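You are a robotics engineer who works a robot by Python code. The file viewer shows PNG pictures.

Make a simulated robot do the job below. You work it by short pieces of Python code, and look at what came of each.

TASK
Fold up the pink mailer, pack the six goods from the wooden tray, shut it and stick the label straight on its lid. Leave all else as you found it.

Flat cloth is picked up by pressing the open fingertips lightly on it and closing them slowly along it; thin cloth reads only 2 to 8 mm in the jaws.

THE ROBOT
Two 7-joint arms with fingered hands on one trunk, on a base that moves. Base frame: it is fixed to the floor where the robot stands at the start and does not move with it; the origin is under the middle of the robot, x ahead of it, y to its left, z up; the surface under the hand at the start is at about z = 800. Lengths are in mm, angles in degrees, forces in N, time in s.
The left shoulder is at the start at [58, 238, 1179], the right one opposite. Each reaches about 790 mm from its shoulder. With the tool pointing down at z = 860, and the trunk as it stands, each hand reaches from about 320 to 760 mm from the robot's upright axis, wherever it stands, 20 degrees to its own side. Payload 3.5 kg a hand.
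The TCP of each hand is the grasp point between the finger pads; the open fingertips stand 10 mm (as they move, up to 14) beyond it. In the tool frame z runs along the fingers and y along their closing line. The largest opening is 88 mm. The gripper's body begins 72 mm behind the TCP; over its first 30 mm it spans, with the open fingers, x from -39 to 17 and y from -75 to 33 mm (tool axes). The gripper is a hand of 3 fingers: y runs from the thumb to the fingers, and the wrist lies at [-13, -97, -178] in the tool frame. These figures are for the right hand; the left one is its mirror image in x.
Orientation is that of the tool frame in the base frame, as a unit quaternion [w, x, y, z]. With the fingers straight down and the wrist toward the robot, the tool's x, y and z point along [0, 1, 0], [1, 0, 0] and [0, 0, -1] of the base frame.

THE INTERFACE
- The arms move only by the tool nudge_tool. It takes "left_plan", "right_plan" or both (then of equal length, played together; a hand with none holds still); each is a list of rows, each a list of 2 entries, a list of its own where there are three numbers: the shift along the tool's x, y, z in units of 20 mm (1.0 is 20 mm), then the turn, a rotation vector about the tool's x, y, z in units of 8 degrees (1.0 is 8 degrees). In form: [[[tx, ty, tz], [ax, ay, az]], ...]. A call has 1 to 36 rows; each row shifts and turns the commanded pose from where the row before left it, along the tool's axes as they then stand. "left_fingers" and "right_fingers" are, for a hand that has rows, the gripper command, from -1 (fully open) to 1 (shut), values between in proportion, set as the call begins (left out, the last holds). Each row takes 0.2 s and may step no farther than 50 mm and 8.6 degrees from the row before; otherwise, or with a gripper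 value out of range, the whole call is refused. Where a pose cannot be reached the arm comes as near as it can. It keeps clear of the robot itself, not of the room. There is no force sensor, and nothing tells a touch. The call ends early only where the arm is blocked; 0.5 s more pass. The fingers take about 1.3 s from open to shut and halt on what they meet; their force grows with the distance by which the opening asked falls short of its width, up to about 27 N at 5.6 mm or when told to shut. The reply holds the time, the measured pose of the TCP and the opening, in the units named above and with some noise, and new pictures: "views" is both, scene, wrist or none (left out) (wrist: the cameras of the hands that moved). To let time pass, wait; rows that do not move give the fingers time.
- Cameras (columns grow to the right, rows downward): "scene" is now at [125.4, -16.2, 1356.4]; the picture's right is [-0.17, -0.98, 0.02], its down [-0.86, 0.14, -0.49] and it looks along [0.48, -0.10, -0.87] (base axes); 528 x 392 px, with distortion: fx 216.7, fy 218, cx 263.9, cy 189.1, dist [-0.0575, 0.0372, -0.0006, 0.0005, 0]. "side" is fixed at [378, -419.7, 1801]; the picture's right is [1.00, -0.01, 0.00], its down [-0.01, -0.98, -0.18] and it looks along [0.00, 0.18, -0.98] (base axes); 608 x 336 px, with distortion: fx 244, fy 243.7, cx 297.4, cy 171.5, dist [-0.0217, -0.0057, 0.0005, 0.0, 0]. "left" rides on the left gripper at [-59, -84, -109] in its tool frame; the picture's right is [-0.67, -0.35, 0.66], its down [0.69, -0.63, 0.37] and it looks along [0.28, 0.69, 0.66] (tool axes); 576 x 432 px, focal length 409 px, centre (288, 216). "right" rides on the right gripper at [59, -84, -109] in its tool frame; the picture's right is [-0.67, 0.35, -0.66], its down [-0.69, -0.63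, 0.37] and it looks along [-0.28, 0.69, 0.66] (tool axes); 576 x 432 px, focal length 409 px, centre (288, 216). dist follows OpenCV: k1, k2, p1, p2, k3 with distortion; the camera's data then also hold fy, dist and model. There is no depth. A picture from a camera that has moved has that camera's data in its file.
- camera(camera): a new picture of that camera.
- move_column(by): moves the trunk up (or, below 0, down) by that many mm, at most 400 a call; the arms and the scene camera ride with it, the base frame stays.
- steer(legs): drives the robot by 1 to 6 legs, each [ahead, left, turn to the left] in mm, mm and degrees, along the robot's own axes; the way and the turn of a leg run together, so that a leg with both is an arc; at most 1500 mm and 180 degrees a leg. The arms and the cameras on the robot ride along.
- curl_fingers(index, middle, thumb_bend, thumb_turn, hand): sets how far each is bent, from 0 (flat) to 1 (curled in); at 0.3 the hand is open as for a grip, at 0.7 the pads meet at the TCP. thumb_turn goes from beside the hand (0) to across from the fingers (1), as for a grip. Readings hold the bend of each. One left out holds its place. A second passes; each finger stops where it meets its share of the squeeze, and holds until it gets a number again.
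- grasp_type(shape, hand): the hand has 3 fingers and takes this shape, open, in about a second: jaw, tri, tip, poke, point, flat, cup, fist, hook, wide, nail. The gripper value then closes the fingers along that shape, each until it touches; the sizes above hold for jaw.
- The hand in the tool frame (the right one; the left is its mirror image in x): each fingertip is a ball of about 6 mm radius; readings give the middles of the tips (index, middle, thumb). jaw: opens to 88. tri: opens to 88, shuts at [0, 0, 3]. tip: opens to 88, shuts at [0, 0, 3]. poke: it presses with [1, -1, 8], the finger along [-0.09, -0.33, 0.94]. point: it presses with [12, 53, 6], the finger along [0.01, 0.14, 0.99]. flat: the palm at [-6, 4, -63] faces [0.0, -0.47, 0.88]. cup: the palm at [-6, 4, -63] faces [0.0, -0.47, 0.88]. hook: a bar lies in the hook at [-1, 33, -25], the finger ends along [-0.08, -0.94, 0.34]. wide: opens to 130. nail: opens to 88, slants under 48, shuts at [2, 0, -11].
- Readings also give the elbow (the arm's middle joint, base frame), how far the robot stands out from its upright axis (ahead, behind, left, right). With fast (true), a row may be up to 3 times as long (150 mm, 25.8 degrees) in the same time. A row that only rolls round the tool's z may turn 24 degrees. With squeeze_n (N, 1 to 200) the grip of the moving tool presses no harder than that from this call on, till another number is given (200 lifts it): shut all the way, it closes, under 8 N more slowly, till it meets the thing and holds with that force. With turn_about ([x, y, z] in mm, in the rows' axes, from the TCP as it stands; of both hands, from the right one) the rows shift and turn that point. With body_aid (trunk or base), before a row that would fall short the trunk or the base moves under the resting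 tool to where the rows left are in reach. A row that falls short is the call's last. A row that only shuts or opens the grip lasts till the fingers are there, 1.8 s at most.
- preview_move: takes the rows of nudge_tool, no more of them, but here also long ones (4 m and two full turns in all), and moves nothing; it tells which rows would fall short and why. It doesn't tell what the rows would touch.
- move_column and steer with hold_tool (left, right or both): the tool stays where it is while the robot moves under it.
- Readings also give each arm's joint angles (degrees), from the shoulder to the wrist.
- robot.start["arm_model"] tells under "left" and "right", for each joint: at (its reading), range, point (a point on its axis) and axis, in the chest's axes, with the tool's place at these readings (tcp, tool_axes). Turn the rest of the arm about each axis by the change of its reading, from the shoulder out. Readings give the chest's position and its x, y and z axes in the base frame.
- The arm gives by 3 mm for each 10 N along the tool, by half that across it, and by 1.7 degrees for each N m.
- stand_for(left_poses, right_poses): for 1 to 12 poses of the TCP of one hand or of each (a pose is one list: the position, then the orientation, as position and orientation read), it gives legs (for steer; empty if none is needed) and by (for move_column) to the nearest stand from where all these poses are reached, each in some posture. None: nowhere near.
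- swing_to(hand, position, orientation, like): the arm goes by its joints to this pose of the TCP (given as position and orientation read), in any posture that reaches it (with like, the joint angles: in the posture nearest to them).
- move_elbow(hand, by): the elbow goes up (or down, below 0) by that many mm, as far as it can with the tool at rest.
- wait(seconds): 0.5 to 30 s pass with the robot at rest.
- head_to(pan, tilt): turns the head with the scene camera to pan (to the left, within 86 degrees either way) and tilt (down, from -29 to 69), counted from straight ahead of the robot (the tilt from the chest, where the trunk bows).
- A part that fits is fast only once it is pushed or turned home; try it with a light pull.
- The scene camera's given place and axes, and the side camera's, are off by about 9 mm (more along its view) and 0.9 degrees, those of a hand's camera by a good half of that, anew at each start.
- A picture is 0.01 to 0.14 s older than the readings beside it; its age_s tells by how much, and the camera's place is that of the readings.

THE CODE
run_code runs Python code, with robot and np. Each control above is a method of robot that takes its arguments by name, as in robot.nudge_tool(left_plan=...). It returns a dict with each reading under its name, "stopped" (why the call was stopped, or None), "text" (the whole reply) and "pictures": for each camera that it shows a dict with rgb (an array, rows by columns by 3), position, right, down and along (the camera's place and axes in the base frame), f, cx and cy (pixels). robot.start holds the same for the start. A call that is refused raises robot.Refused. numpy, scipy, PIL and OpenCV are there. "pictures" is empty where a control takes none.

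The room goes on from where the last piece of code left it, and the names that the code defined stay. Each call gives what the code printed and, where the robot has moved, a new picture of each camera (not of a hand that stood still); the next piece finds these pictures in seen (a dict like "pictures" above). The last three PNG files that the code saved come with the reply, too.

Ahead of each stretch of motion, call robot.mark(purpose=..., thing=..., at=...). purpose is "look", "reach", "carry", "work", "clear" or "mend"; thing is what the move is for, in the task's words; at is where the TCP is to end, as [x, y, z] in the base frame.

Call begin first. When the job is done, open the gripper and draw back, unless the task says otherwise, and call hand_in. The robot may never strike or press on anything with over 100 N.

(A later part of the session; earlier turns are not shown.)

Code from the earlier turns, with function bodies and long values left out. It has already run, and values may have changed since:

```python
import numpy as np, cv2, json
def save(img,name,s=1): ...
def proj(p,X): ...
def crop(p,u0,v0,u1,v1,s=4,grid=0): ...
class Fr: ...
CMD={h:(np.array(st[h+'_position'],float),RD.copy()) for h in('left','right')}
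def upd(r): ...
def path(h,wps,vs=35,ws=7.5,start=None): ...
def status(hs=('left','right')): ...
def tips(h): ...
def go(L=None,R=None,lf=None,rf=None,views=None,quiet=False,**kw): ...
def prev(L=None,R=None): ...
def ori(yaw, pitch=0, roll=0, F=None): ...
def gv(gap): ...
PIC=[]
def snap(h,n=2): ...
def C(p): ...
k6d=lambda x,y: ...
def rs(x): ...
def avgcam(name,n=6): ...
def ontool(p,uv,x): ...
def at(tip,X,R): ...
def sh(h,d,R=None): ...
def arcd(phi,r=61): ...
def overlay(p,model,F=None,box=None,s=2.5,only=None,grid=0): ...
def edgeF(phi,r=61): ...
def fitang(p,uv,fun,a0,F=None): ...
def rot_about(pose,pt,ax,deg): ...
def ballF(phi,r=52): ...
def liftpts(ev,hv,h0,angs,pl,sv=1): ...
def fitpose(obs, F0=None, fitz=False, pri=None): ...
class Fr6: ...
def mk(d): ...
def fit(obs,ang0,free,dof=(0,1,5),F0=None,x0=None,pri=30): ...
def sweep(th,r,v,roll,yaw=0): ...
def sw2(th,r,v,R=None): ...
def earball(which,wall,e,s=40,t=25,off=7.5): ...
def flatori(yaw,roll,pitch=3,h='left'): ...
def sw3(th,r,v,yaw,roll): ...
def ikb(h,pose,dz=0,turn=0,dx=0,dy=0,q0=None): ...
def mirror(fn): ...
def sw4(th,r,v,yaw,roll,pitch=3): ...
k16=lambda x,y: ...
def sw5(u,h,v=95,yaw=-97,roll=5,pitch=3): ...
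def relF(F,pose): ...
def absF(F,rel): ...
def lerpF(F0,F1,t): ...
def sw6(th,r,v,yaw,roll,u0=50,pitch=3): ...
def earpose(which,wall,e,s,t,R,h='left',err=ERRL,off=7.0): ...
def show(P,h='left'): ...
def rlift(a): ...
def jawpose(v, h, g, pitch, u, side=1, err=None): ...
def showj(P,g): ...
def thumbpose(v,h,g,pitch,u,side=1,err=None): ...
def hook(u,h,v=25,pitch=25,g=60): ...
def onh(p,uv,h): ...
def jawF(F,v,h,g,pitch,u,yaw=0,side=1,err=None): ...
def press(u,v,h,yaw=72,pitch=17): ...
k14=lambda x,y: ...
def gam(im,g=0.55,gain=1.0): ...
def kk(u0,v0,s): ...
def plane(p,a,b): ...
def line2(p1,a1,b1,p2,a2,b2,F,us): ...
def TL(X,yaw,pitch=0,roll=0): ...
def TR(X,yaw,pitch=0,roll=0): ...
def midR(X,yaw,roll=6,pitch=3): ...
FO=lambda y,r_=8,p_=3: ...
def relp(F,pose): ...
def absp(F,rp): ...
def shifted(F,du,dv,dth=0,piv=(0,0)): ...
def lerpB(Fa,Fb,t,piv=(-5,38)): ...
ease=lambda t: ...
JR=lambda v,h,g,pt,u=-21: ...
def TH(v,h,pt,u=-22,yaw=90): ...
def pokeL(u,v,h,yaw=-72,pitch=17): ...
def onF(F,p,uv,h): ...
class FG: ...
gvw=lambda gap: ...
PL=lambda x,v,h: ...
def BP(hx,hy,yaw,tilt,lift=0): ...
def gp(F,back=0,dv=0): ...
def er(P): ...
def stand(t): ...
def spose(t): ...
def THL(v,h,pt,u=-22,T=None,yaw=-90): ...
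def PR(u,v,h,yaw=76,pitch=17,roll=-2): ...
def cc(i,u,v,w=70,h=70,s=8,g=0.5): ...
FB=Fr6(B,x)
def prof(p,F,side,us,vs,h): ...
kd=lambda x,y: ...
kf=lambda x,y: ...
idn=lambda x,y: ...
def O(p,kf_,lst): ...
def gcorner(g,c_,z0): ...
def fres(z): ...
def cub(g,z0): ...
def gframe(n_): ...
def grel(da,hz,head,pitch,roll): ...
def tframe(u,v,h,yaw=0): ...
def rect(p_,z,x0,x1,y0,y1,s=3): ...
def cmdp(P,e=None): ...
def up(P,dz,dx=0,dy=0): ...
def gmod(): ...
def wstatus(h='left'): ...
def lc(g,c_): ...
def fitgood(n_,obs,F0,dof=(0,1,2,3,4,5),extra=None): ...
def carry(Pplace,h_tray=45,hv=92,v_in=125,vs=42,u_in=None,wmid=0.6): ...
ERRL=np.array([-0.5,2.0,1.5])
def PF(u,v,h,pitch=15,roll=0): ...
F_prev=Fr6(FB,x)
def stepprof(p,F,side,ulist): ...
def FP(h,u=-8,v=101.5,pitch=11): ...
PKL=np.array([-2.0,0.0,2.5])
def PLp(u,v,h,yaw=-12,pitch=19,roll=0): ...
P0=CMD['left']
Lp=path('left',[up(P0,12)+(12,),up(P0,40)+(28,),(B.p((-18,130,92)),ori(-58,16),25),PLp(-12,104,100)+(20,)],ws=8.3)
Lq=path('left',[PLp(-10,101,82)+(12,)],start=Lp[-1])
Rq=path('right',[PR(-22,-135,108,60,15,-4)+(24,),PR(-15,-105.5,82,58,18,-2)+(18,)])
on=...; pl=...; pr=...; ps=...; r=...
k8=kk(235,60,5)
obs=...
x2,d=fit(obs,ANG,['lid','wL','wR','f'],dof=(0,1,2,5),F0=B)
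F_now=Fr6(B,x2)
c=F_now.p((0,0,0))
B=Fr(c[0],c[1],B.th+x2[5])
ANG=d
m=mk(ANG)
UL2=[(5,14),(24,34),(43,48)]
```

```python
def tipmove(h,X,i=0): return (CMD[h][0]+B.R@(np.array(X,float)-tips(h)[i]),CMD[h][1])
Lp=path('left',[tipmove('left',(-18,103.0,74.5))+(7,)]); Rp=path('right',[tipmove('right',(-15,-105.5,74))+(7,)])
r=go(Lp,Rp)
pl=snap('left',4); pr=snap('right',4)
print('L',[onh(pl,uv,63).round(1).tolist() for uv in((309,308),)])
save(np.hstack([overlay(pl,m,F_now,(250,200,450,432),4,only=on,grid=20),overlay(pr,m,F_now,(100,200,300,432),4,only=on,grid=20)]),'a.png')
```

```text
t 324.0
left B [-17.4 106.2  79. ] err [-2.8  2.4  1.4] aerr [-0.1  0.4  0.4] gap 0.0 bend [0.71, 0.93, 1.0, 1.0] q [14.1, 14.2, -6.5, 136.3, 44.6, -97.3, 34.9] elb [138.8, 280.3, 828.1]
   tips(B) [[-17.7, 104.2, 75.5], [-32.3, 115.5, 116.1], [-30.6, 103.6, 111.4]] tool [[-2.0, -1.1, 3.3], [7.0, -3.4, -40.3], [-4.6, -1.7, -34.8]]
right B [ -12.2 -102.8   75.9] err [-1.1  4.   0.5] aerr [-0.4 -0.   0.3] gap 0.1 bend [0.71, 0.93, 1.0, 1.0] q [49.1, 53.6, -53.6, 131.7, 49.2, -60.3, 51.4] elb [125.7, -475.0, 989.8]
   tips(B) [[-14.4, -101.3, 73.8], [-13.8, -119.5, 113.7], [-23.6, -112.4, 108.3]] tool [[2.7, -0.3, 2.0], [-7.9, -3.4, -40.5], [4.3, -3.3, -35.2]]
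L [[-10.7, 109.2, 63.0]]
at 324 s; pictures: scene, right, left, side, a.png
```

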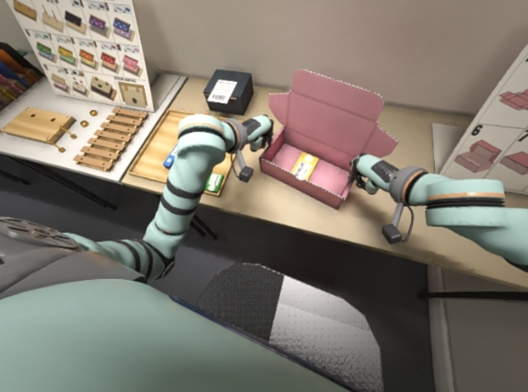

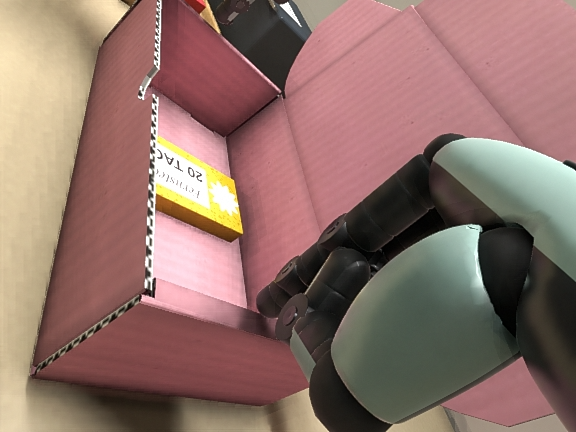

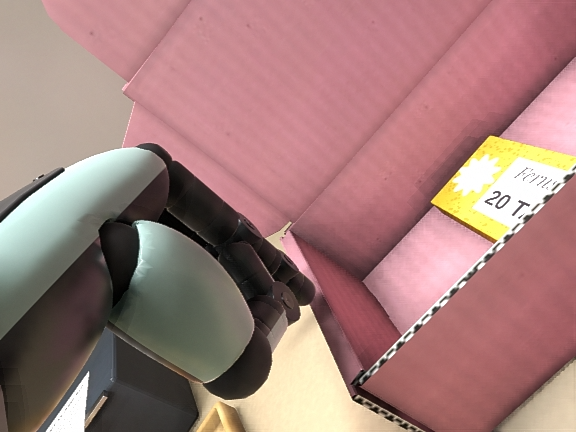

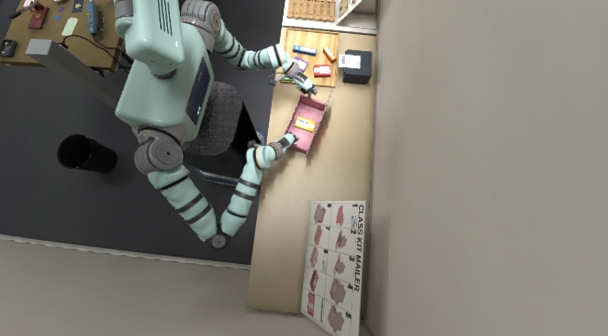

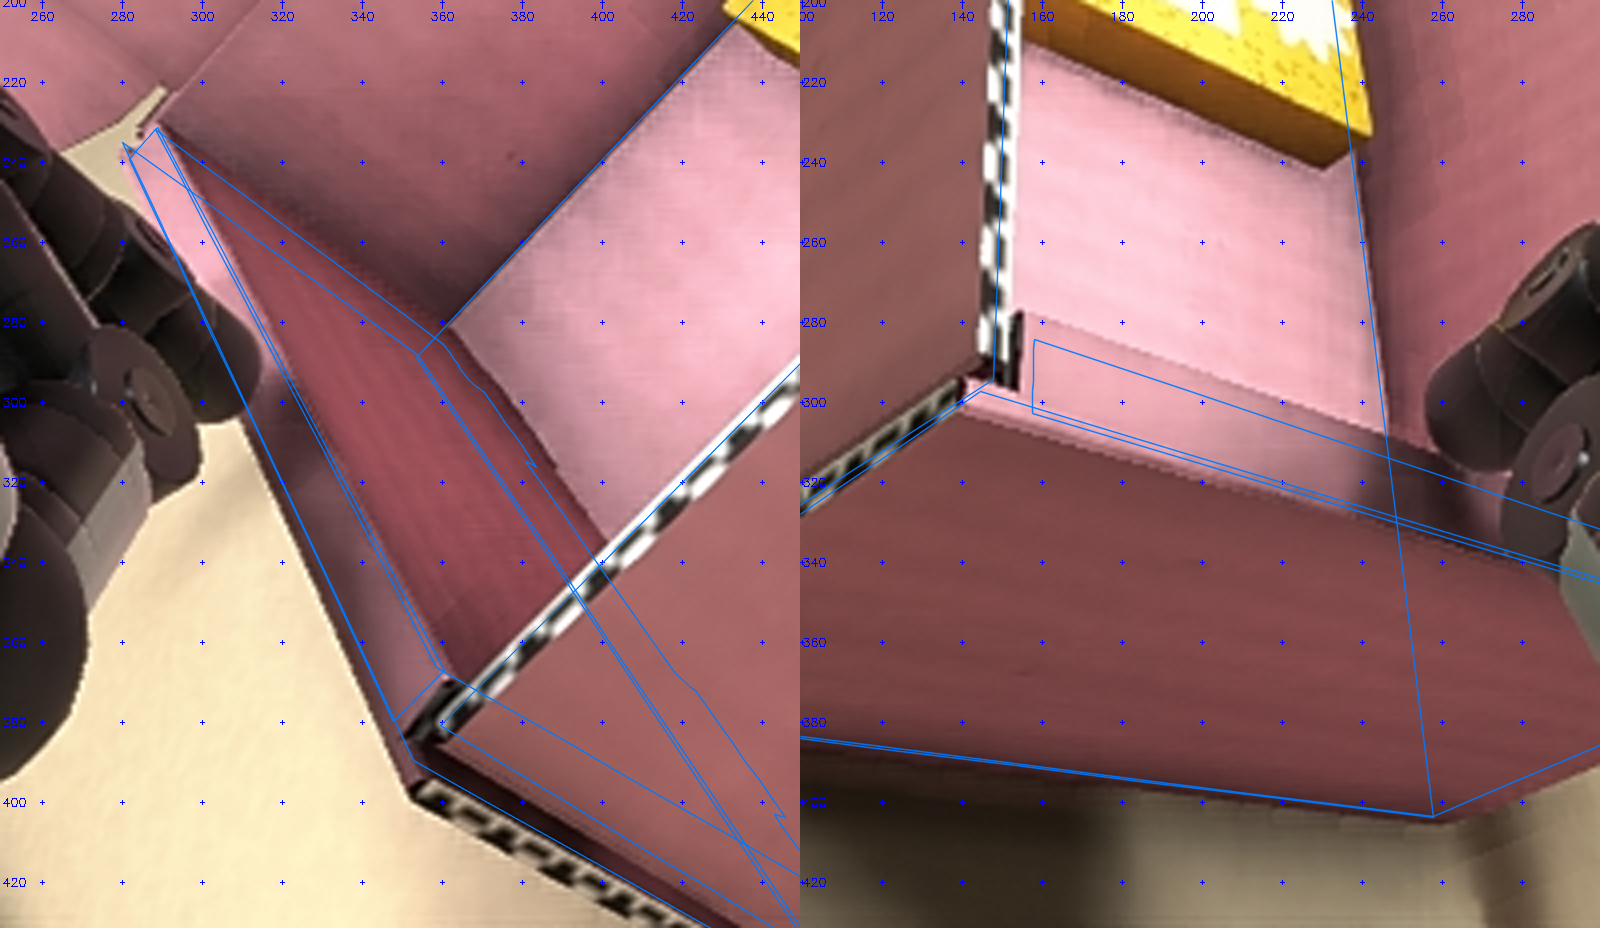

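```python
print('L edges',[onh(pl,uv,63.3).round(1).tolist() for uv in((311,272),(362,368),(310,305),(351,396))],'ball',onh(pl,(302.5,292),tips('left')[0][2]).round(1),proj(C(pl),B.p(tips('left')[0])))
print('R edges',[onh(pr,uv,63.3).round(1).tolist() for uv in((155,277),(246,307),(140,302),(270,335))],'ball',onh(pr,(270,303),tips('right')[0][2]).round(1),proj(C(pr),B.p(tips('right')[0])))
save(np.hstack([crop(gam(pl['rgb'],0.5),275,265,335,325,10,10),crop(gam(pr['rgb'],0.5),240,275,300,335,10,10)]),'a.png')
```

```text
L edges [[6.4, 100.7, 63.3], [-53.9, 100.7, 63.3], [-10.2, 108.1, 63.3], [-58.6, 108.4, 63.3]] ball [-18.1 102.5  75.5] [[299.27038705 294.50211563]]
R edges [[-54.1, -99.7, 63.3], [-15.8, -99.1, 63.3], [-58.6, -109.1, 63.3], [-4.6, -107.2, 63.3]] ball [ -15.4 -102.2   73.8] [[271.52210707 301.42245131]]
at 324 s; pictures: a.png
```

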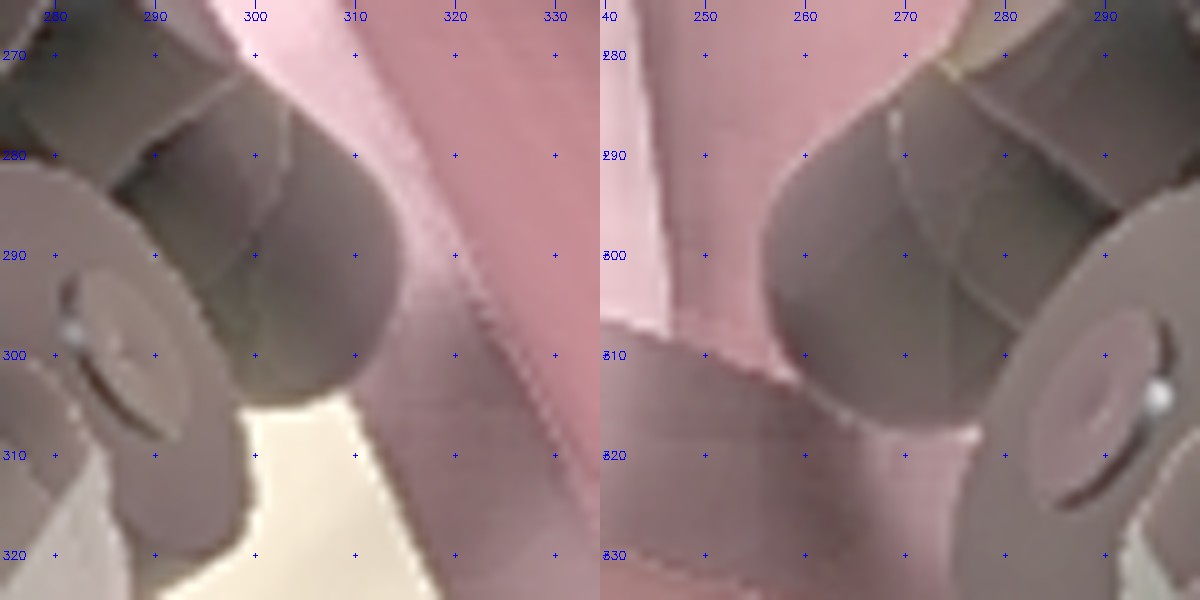

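```python
Lp=[sh('left',d_) for d_ in((0,-0.8,-2),(0,-1.0,-4),(0,-1.0,-7),(0,-1.0,-10),(0,-1.0,-13),(0,-1.0,-15))]
Rp=[sh('right',d_) for d_ in((0,-2.2,-2),(0,-2.4,-5.5),(0,-2.4,-8))]
robot.mark(purpose="work",thing="top of the left side wall of the pink mailer (press the tabs home)",at=[float(x) for x in Lp[-1][0]])
r=go(Lp,Rp)
pl=snap('left',8); pr_0=pr; pr=snap('right',10)
print('gap R cam',stepprof(pr,F_now,1,UL2),'L cam',stepprof(pl,F_now,1,UL2))
save(np.hstack([crop(gam(pl['rgb'],0.7),280,220,430,400,5,20),crop(gam(pr['rgb'],0.7),140,0,300,180,5,20)]),'b.png')
```

```text
t 325.7
left B [-16.8 103.2  72. ] err [-2.2  0.4  9.4] aerr [-0.4 -0.2  0.3] gap 0.0 bend [0.71, 0.93, 1.0, 1.0] q [12.9, 14.4, -7.2, 134.9, 42.5, -93.2, 33.2] elb [132.9, 282.7, 827.3]
   tips(B) [[-15.1, 101.0, 69.5], [-32.1, 112.7, 108.9], [-30.4, 100.7, 104.3]] tool [[-1.9, 1.1, 3.0], [7.0, -3.4, -40.3], [-4.6, -1.7, -34.8]]
right B [ -13.  -107.6   70.7] err [-1.9  1.6  3.3] aerr [-0.2 -0.2  0.4] gap 0.1 bend [0.71, 0.93, 1.0, 1.0] q [48.0, 54.0, -53.6, 131.1, 48.2, -58.5, 50.1] elb [120.6, -477.0, 988.7]
   tips(B) [[-13.3, -103.9, 68.2], [-14.7, -124.4, 108.5], [-24.2, -116.3, 103.1]] tool [[2.1, 2.2, 3.3], [-7.9, -3.4, -40.5], [4.5, -2.3, -35.0]]
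gap R cam [4.22, 2.55, 4.41] L cam [7.04, 7.77, 9.18]
at 326 s; pictures: scene, right, left, side, b.png
```

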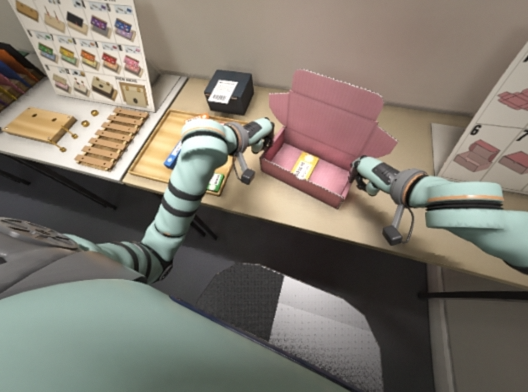

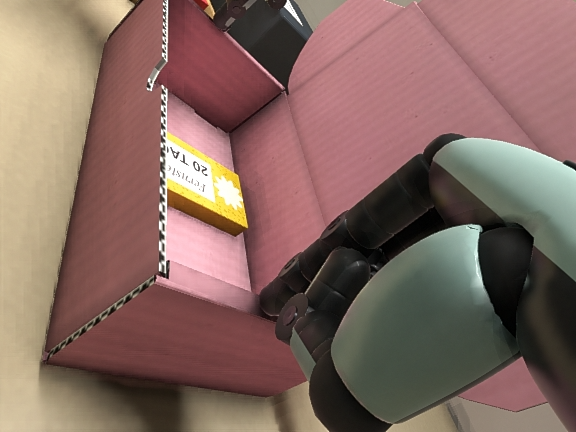

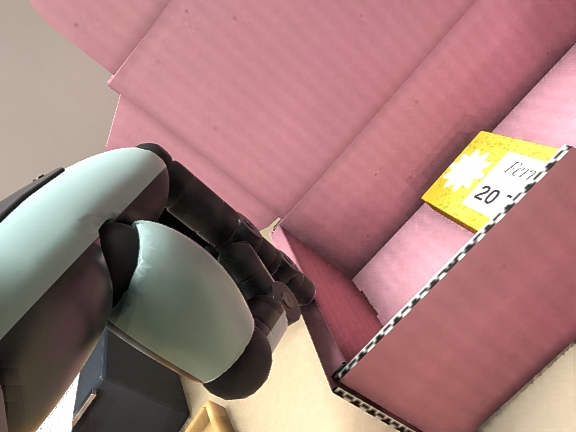

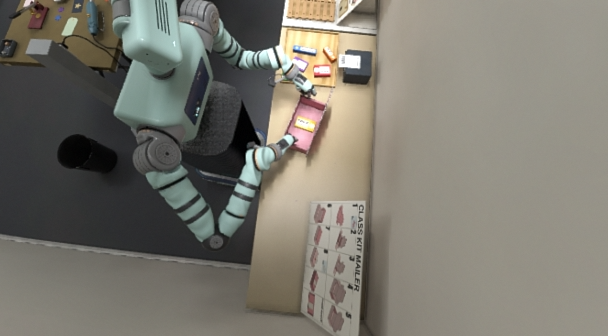

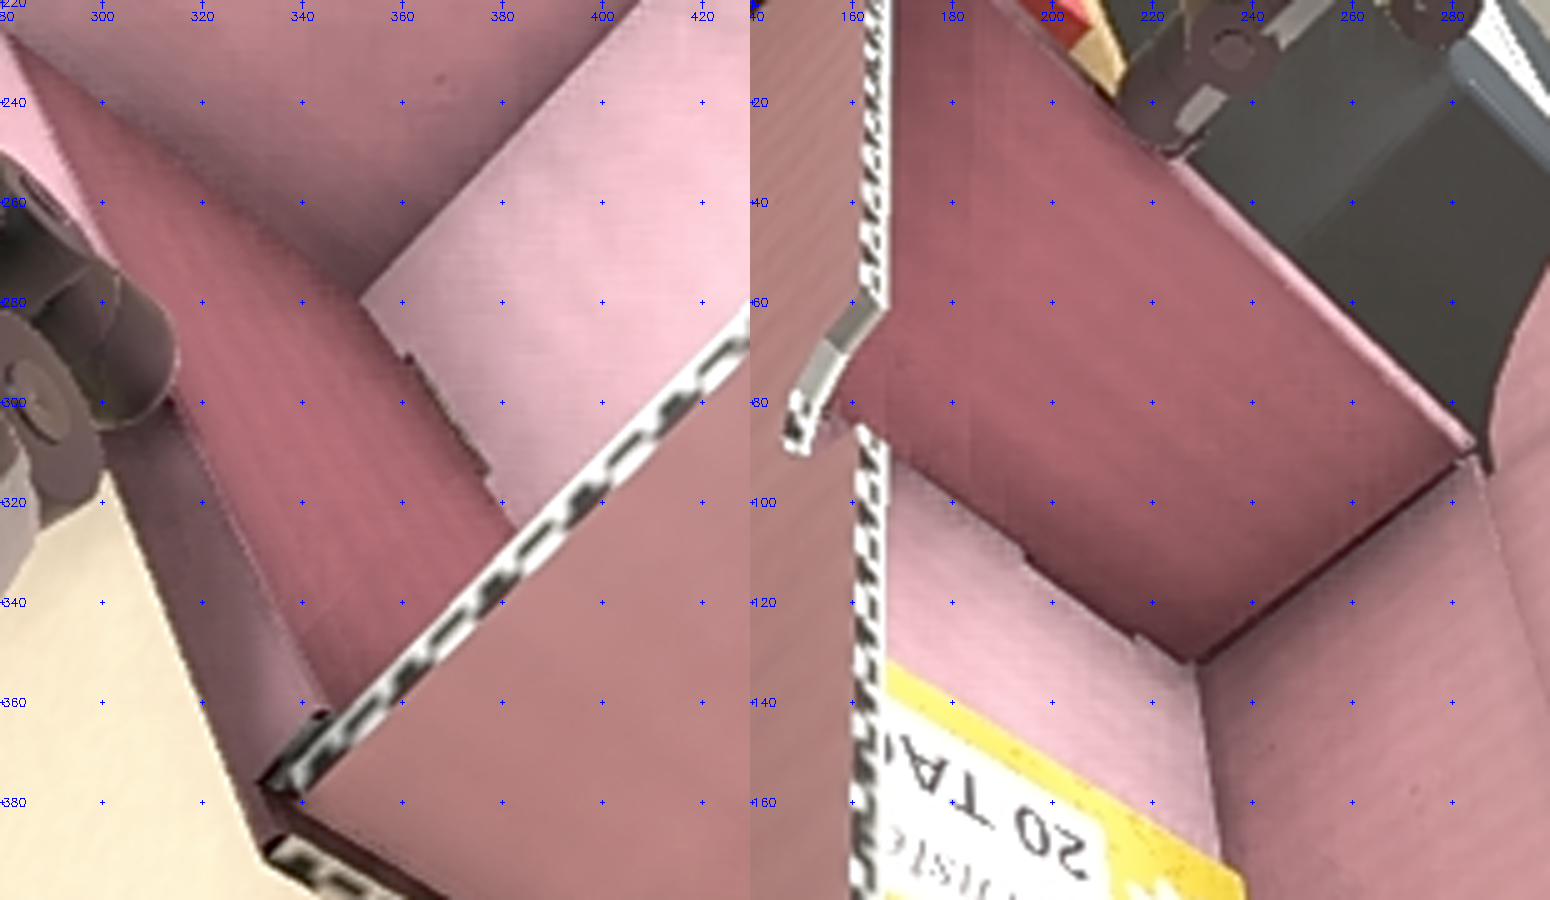

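```python
r=go([sh('left',(0,0,-2.5))],None)
pl_a=snap('left',8); pr_a=snap('right',10); print('pressed: R cam',stepprof(pr_a,F_now,1,UL2))
robot.mark(purpose="clear",thing="left side wall of the pink mailer",at=[float(x) for x in sh('left',(0,0,17))[0]])
r=go([sh('left',(0,0,6)),sh('left',(0,0,17))],None)
pl=snap('left',8); pr=snap('right',10); print('free: R cam',stepprof(pr,F_now,1,UL2))
save(np.vstack([np.hstack([crop(gam(p_['rgb'],0.7),340,265,410,335,8) for p_ in(PIC[-8],pl_a,pl)]),np.hstack([crop(gam(p_['rgb'],0.7),170,85,240,155,8) for p_ in(pr_0,pr_a,pr)])]),'b.png')
```

```text
t 326.2
left B [-16.1 103.2  69.8] err [-1.5  0.4  9.7] aerr [-0.3 -0.5  0.2] gap 0.0 bend [0.71, 0.93, 1.0, 1.0] q [12.7, 14.5, -7.4, 134.7, 42.2, -92.5, 32.9] elb [129.7, 281.9, 827.7]
   tips(B) [[-15.7, 101.4, 66.4], [-31.6, 112.7, 106.6], [-29.8, 100.7, 102.0]] tool [[-1.7, -0.6, 3.4], [7.0, -3.4, -40.3], [-4.6, -1.7, -34.8]]
pressed: R cam [3.01, 2.45, 3.08]
t 327.0
left B [-15.4 105.8  79.4] err [-0.8  2.9  2.3] aerr [-0.2  0.2  0.3] gap 0.0 bend [0.71, 0.93, 1.0, 1.0] q [14.4, 14.3, -6.6, 135.8, 44.5, -97.0, 34.9] elb [141.8, 280.0, 830.9]
   tips(B) [[-15.1, 104.0, 76.0], [-30.4, 115.2, 116.4], [-28.7, 103.2, 111.8]] tool [[-1.7, -0.6, 3.4], [7.0, -3.4, -40.3], [-4.6, -1.7, -34.8]]
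free: R cam [2.62, 2.42, 2.75]
at 327 s; pictures: scene, left, side, b.png
```

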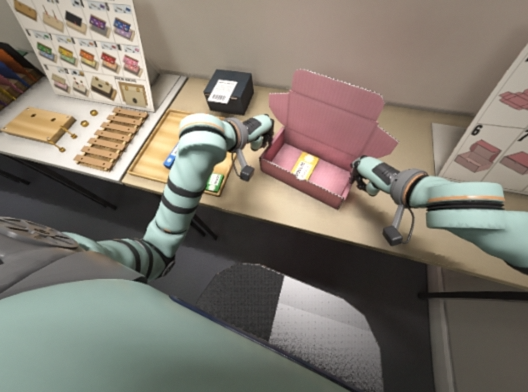

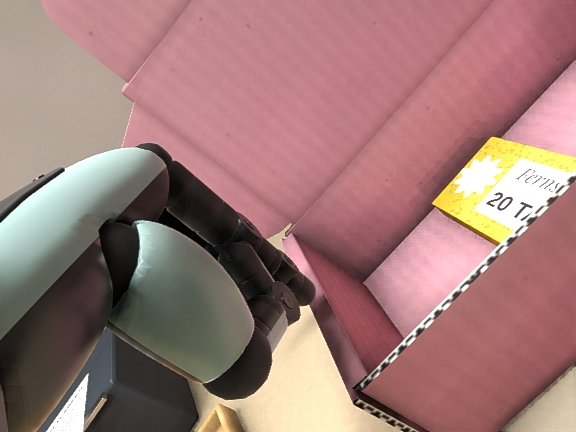

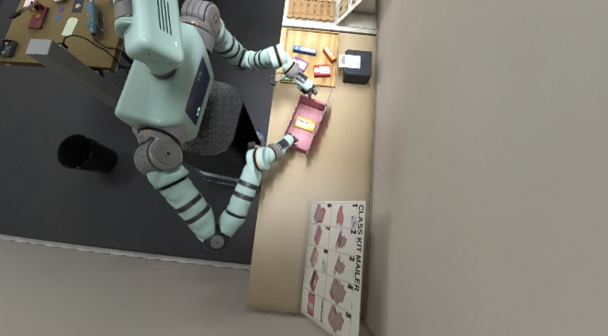

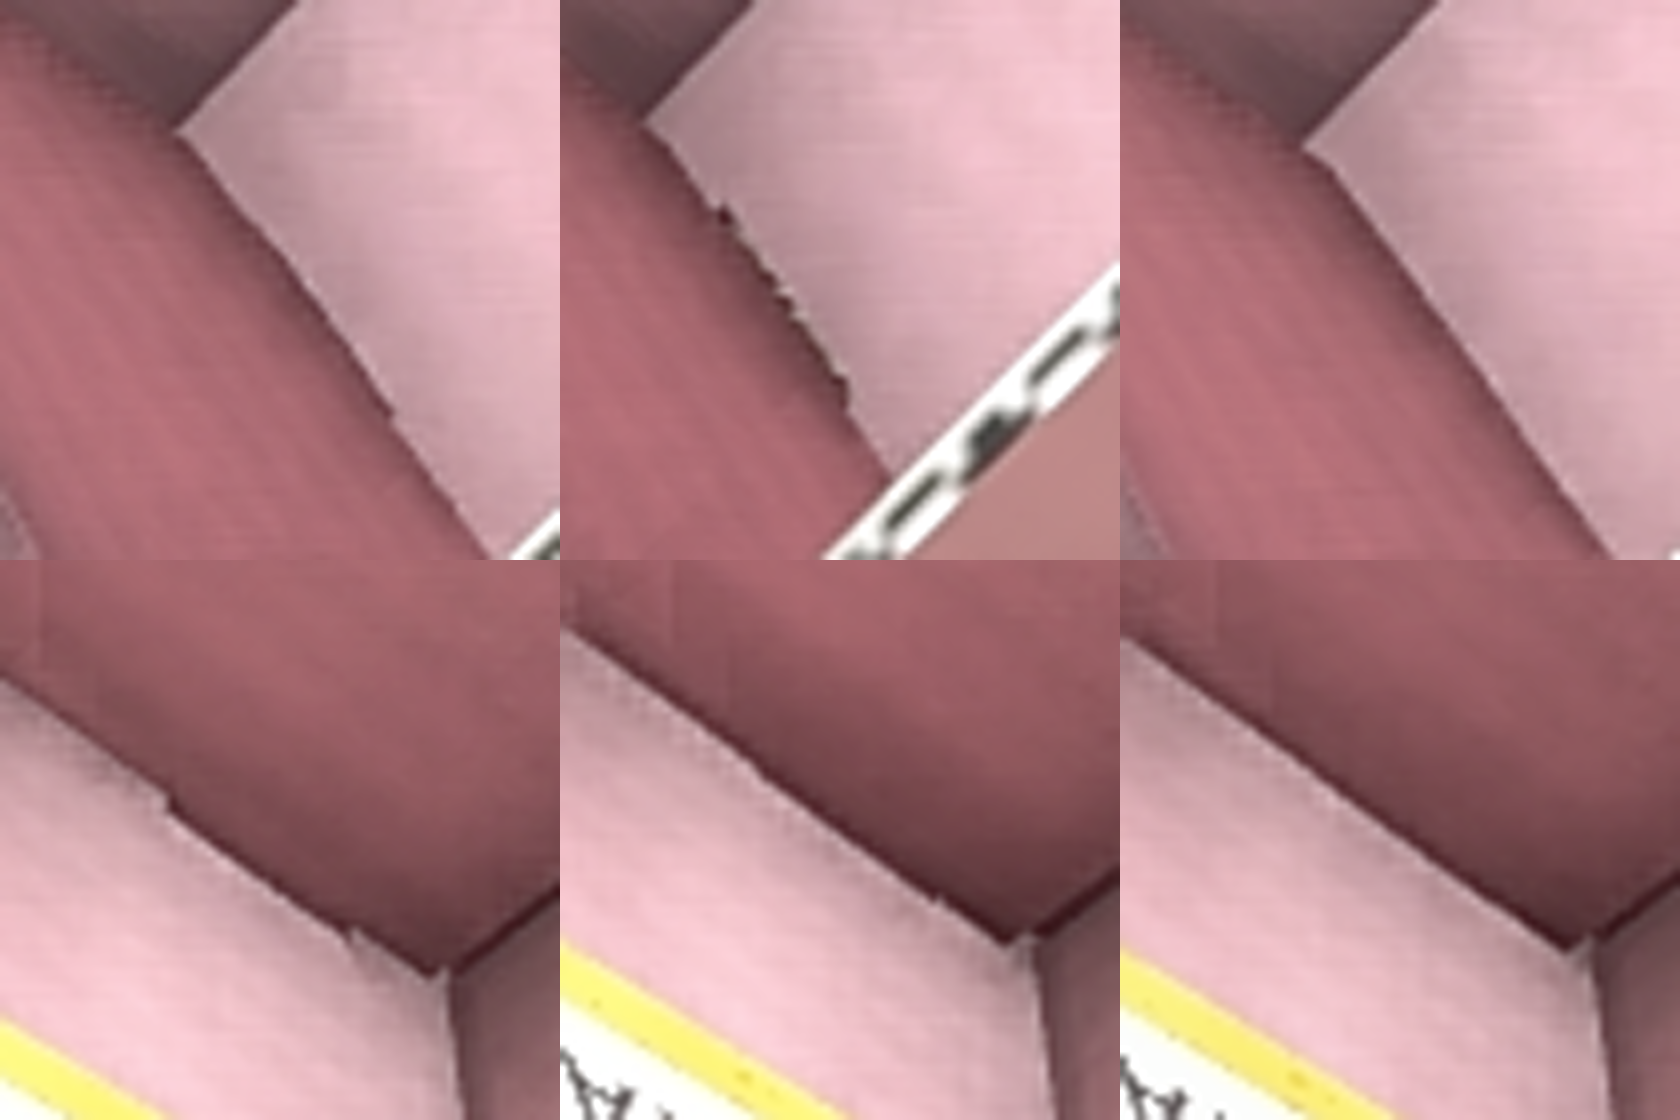

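```python
for i in range(229,len(PIC)):
    p_=PIC[i]
    if p_['hand']=='left': print(i,B.inv(p_['tool'][0]).round(0),end='; ')
print()
Fq=Fr6(FB,np.array([1.7,0.9,0,0,0,0.4]))
print('right, close view',stepprof(PIC[232],Fq,-1,[(-48,-44),(-35,-25),(-15,-5)]))
print('right, from 233',stepprof(PIC[233],F_prev,-1,[(-35,-25),(-15,-5),(5,14)]))
save(np.hstack([crop(gam(PIC[232]['rgb'],0.6),245,80,315,150,10),crop(gam(PIC[233]['rgb'],0.6),260,130,330,200,10)]),'a.png')
```

```text
229 [-172.  391.   42.]; 230 [-170.  393.   16.]; 231 [-169.  393.   15.]; 232 [-2. -3. 13.]; 233 [-38. 121.  76.]; 235 [-38. 120.  55.]; 237 [-36. 120.  77.]; 238 [-26. 148.  20.]; 240 [-26. 148.  14.]; 242 [-24.  94.  83.]; 244 [-17. 106.  79.]; 246 [-17. 103.  72.]; 248 [-16. 103.  70.]; 250 [-15. 106.  79.]; 
right, close view [4.32, 4.26, 3.81]
right, from 233 [2.24, 3.36, 3.41]
at 327 s; pictures: a.png
```

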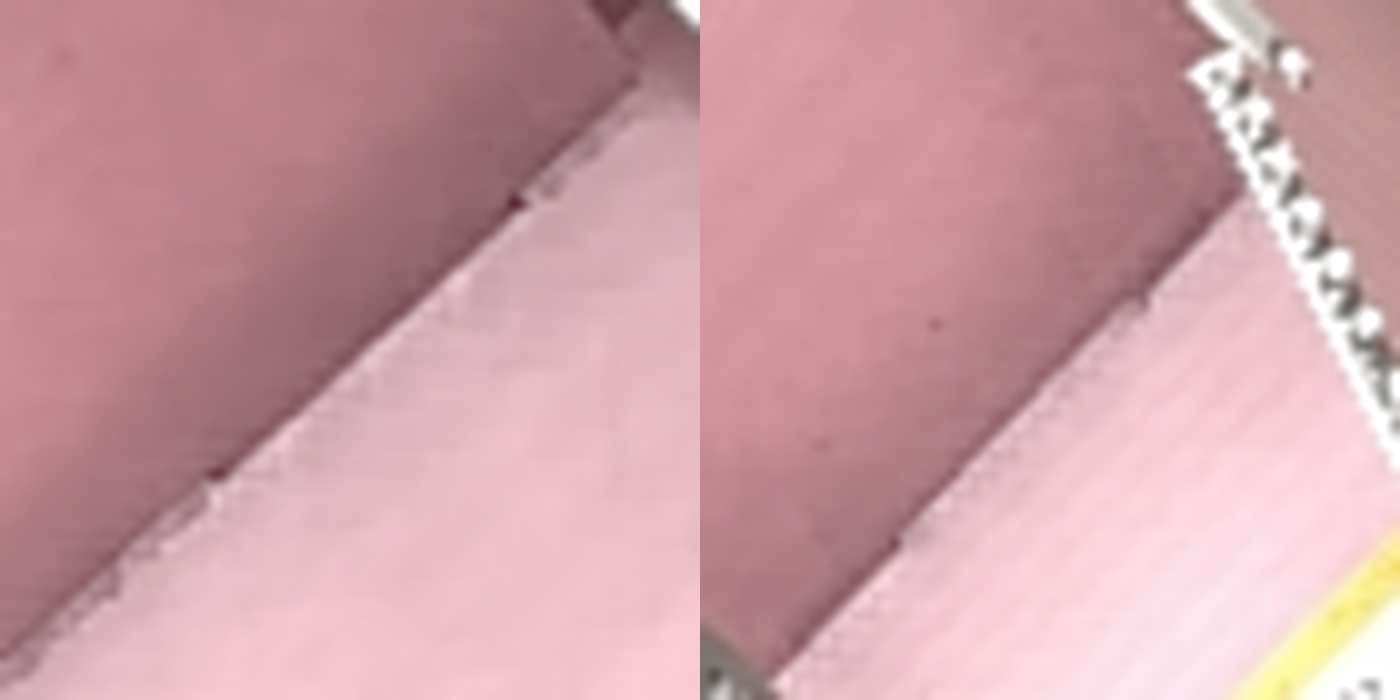

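```python
PKR2=np.array([2.0,0.0,3.0]); ERRR=np.array([-1.5,2.0,0.5])
def PRp(u,v,h,yaw=12,pitch=19,roll=0): return at(PKR2,np.array([u,v,h])-ERRR,ori(yaw,pitch,roll))
Rp=path('right',[sh('right',(0,0,8))+(8,),PRp(-15,-102,80,40,18,-1),PRp(-15,-101.3,76)],ws=8)
r=prev(None,Rp+[PRp(-15,-101,58)])
if 'every row' in r['text']:
    robot.mark(purpose="reach",thing="top of the right side wall of the pink mailer",at=[float(x) for x in Rp[-1][0]])
    r=go(None,Rp)
    pr=snap('right',8); pr_1=pr
    save(overlay(pr,m,F_now,(126,200,326,432),4,only=on,grid=20),'a.png'); save(crop(gam(pr['rgb'],0.6),146,220,326,420,5,20),'b.png')
```

```text
every row is in reach
right fingertips at the last pose, as now bent (base frame): [[368.0, -121.0, 859.0], [350.0, -128.0, 897.0], [355.0, -116.0, 893.0]]
t 329.1
right B [ -13.8 -101.7   79.8] err [0.2 3.7 1.5] aerr [-0.4 -0.1  0.2] gap 0.1 bend [0.71, 0.93, 1.0, 1.0] q [36.6, 20.1, -50.2, 132.8, 31.2, -129.6, 102.1] elb [123.5, -335.8, 868.1]
   tips(B) [[-14.3, -99.8, 77.4], [-28.2, -112.7, 117.0], [-28.6, -99.9, 112.0]] tool [[2.0, -0.8, 2.3], [-7.9, -3.4, -40.5], [4.7, -2.8, -35.1]]
at 329 s; pictures: scene, right, side, a.png, b.png
```

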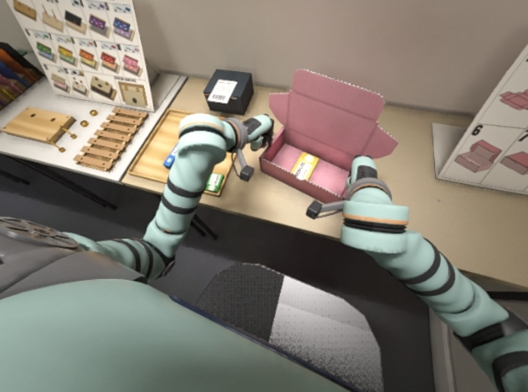

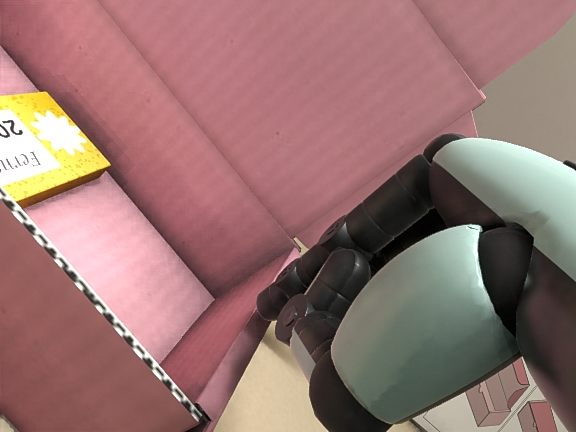

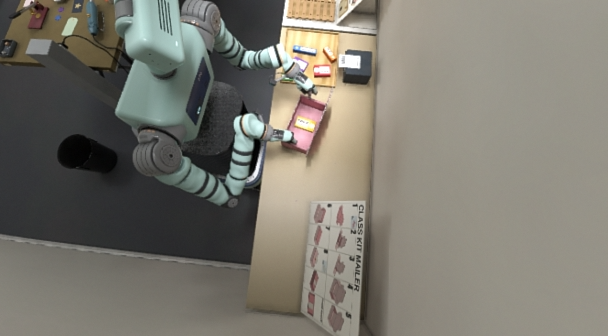

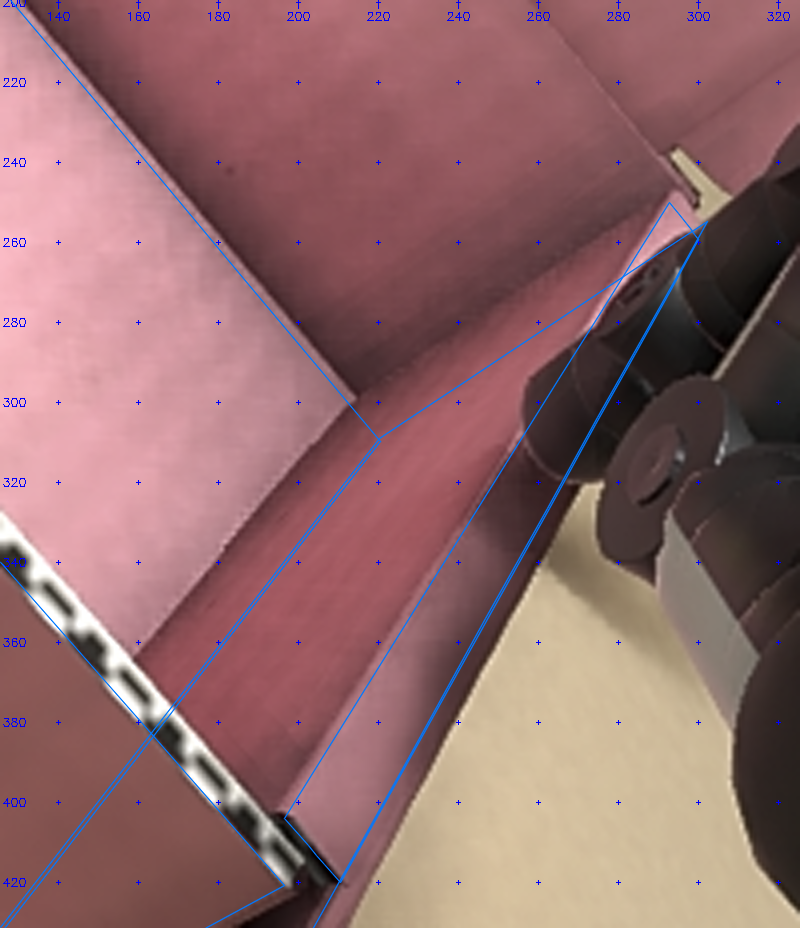

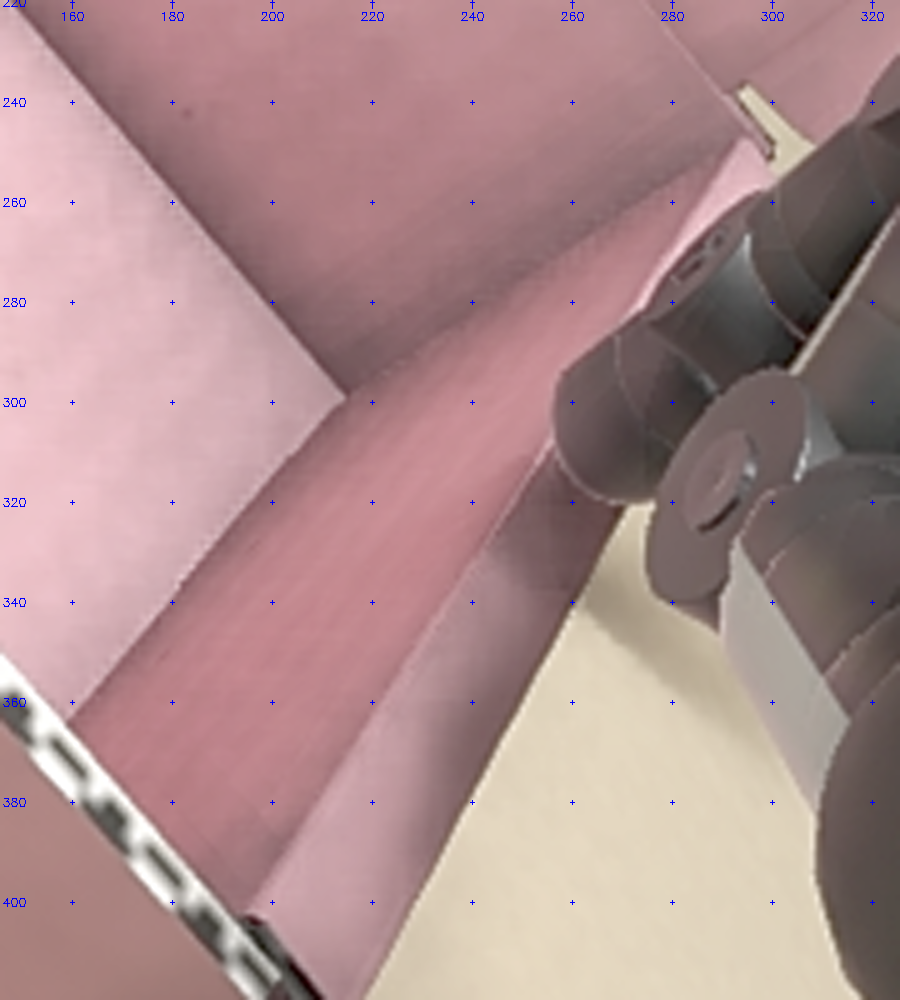

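```python
UL3=[(3,13),(24,34),(43,48)]
print('right now',stepprof(pr,F_now,-1,UL3),' left before',stepprof(PIC[244],F_now,1,UL3),' left after',stepprof(PIC[250],F_now,1,UL3))
print('R edges',[onh(pr,uv,63).round(1).tolist() for uv in((255,309),(196,402),(270,321),(219,418))],'ball',onh(pr,(272,304),tips('right')[0][2]).round(1))
save(np.hstack([crop(gam(pr['rgb'],0.7),160,290,225,355,9)[:,::-1],crop(gam(PIC[244]['rgb'],0.7),350,272,415,337,9),crop(gam(PIC[250]['rgb'],0.7),350,272,415,337,9)]),'b.png')
```

```text
right now [4.86, 3.57, 5.01]  left before [3.09, 0.61, 3.23]  left after [6.43, 5.81, 7.84]
R edges [[-4.7, -100.8, 63.0], [-52.5, -100.7, 63.0], [-2.2, -108.7, 63.0], [-50.3, -109.1, 63.0]] ball [-15.5 -99.5  77.4]
at 329 s; pictures: b.png
```

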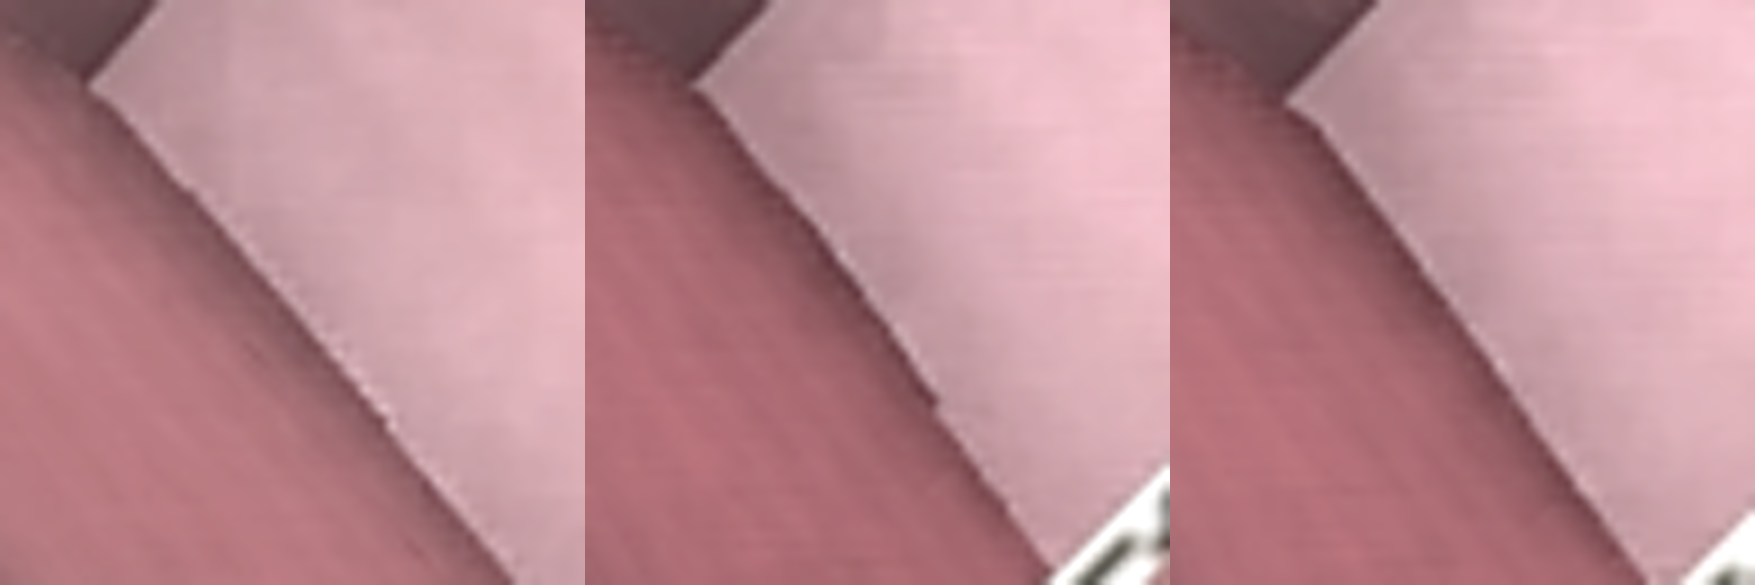

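```python
Lp=[sh('left',(0,-0.3,-4)),sh('left',(0,-0.3,-8)),sh('left',(0,-0.3,-12))]
Rp=[sh('right',(0,-1.6,-3)),sh('right',(0,-1.8,-6)),sh('right',(0,-1.8,-8))]
robot.mark(purpose="work",thing="top of the right side wall of the pink mailer (press the tabs home)",at=[float(x) for x in sh('right',(0,-1.8,-18))[0]])
r=go(Lp,Rp)
pr=snap('right',6)
save(crop(gam(pr['rgb'],0.6),186,260,306,420,6,20),'b.png')
```

```text
t 330.2
left B [-16.5 105.8  70.8] err [-1.9  3.3  5.7] aerr [-0.3  0.   0.4] gap 0.0 bend [0.71, 0.93, 1.0, 1.0] q [12.9, 14.6, -7.2, 135.2, 42.9, -93.9, 33.5] elb [132.1, 285.6, 830.8]
   tips(B) [[-16.1, 103.6, 68.3], [-31.7, 115.2, 107.8], [-31.1, 103.3, 103.2]] tool [[-2.2, -0.2, 2.6], [7.0, -3.4, -40.3], [-4.7, -2.8, -35.2]]
right B [ -14.9 -105.5   72. ] err [-0.9  1.7  1.7] aerr [-0.2 -0.2  0.4] gap 0.1 bend [0.71, 0.93, 1.0, 1.0] q [36.2, 21.6, -51.3, 132.5, 29.9, -127.3, 102.3] elb [118.8, -343.5, 870.5]
   tips(B) [[-16.8, -102.9, 69.2], [-29.4, -116.6, 109.2], [-29.8, -103.8, 104.2]] tool [[3.0, -2.1, 2.2], [-7.9, -3.4, -40.5], [4.7, -2.8, -35.1]]
at 330 s; pictures: scene, right, left, side, b.png
```

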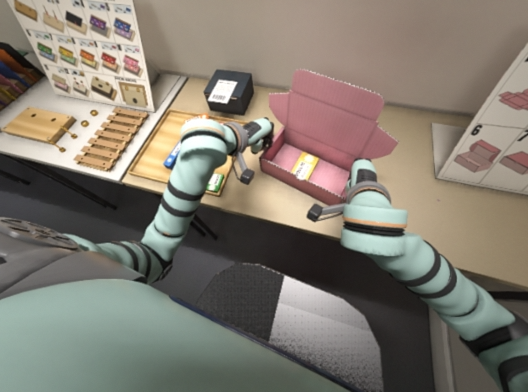

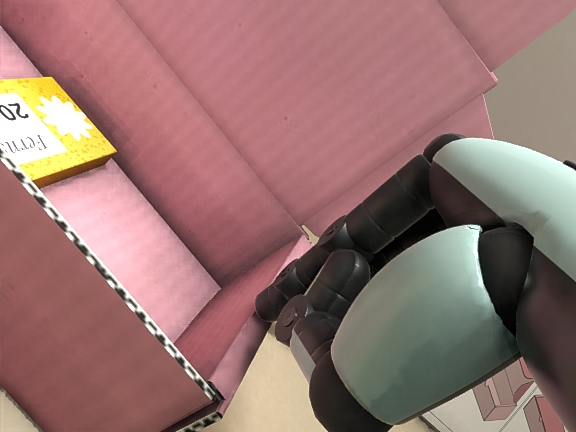

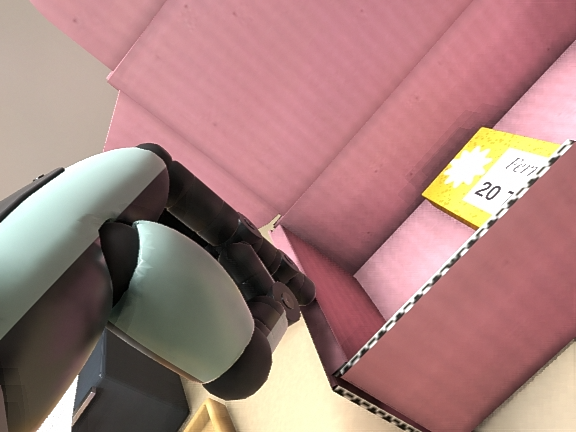

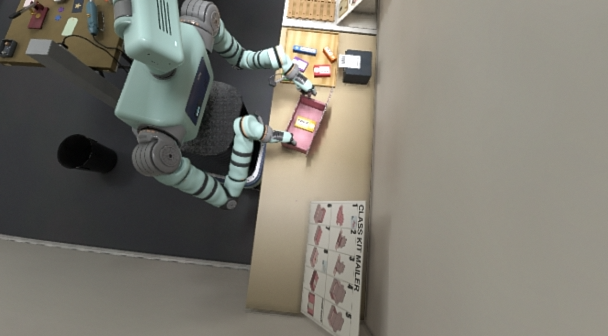

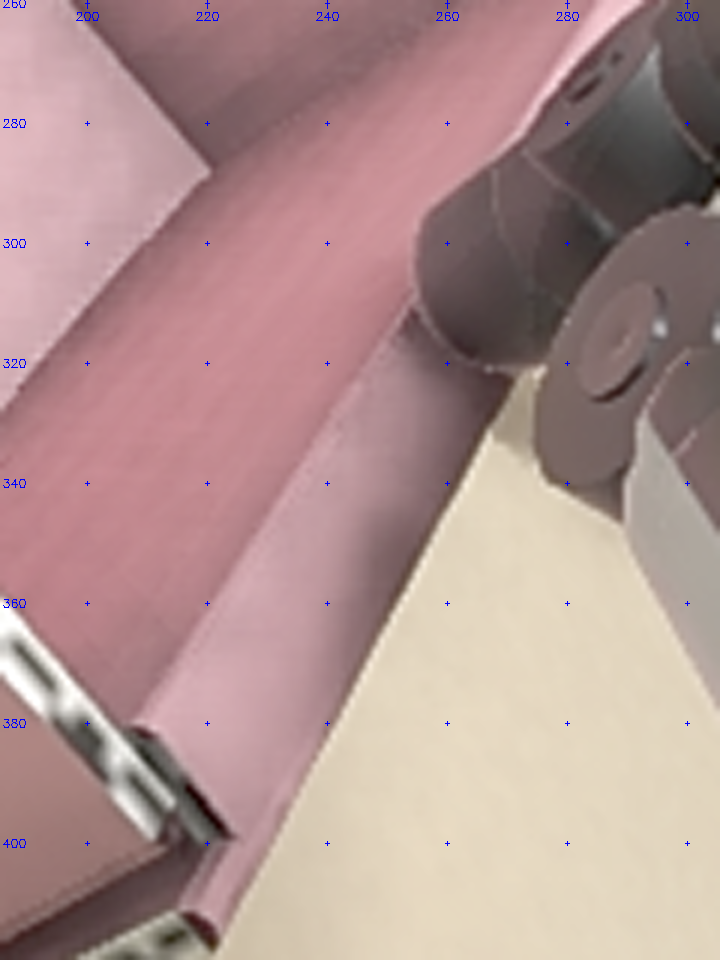

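```python
Rp=[sh('right',(0,0.2,-3)),sh('right',(0,0.4,-6)),sh('right',(0,0.5,-8.5)),sh('right',(0,0.5,-10.5))]
r=go(None,Rp)
pr=snap('right',8); print(stepprof(pr,F_now,-1,UL3))
save(crop(gam(pr['rgb'],0.6),166,260,306,420,6,20),'b.png')
```

```text
t 331.5
right B [ -17.1 -106.    69. ] err [-3.1  0.8  9.2] aerr [ 0.1 -0.6  0.3] gap 0.1 bend [0.71, 0.93, 1.0, 1.0] q [36.6, 22.5, -52.5, 132.3, 29.1, -126.5, 103.5] elb [118.8, -348.8, 872.6]
   tips(B) [[-17.4, -103.6, 67.3], [-31.8, -117.3, 106.0], [-32.2, -104.4, 101.1]] tool [[2.4, -0.4, 1.7], [-7.9, -3.4, -40.5], [4.7, -2.8, -35.1]]
[6.47, 2.39, 5.5]
at 331 s; pictures: scene, side, b.png
```

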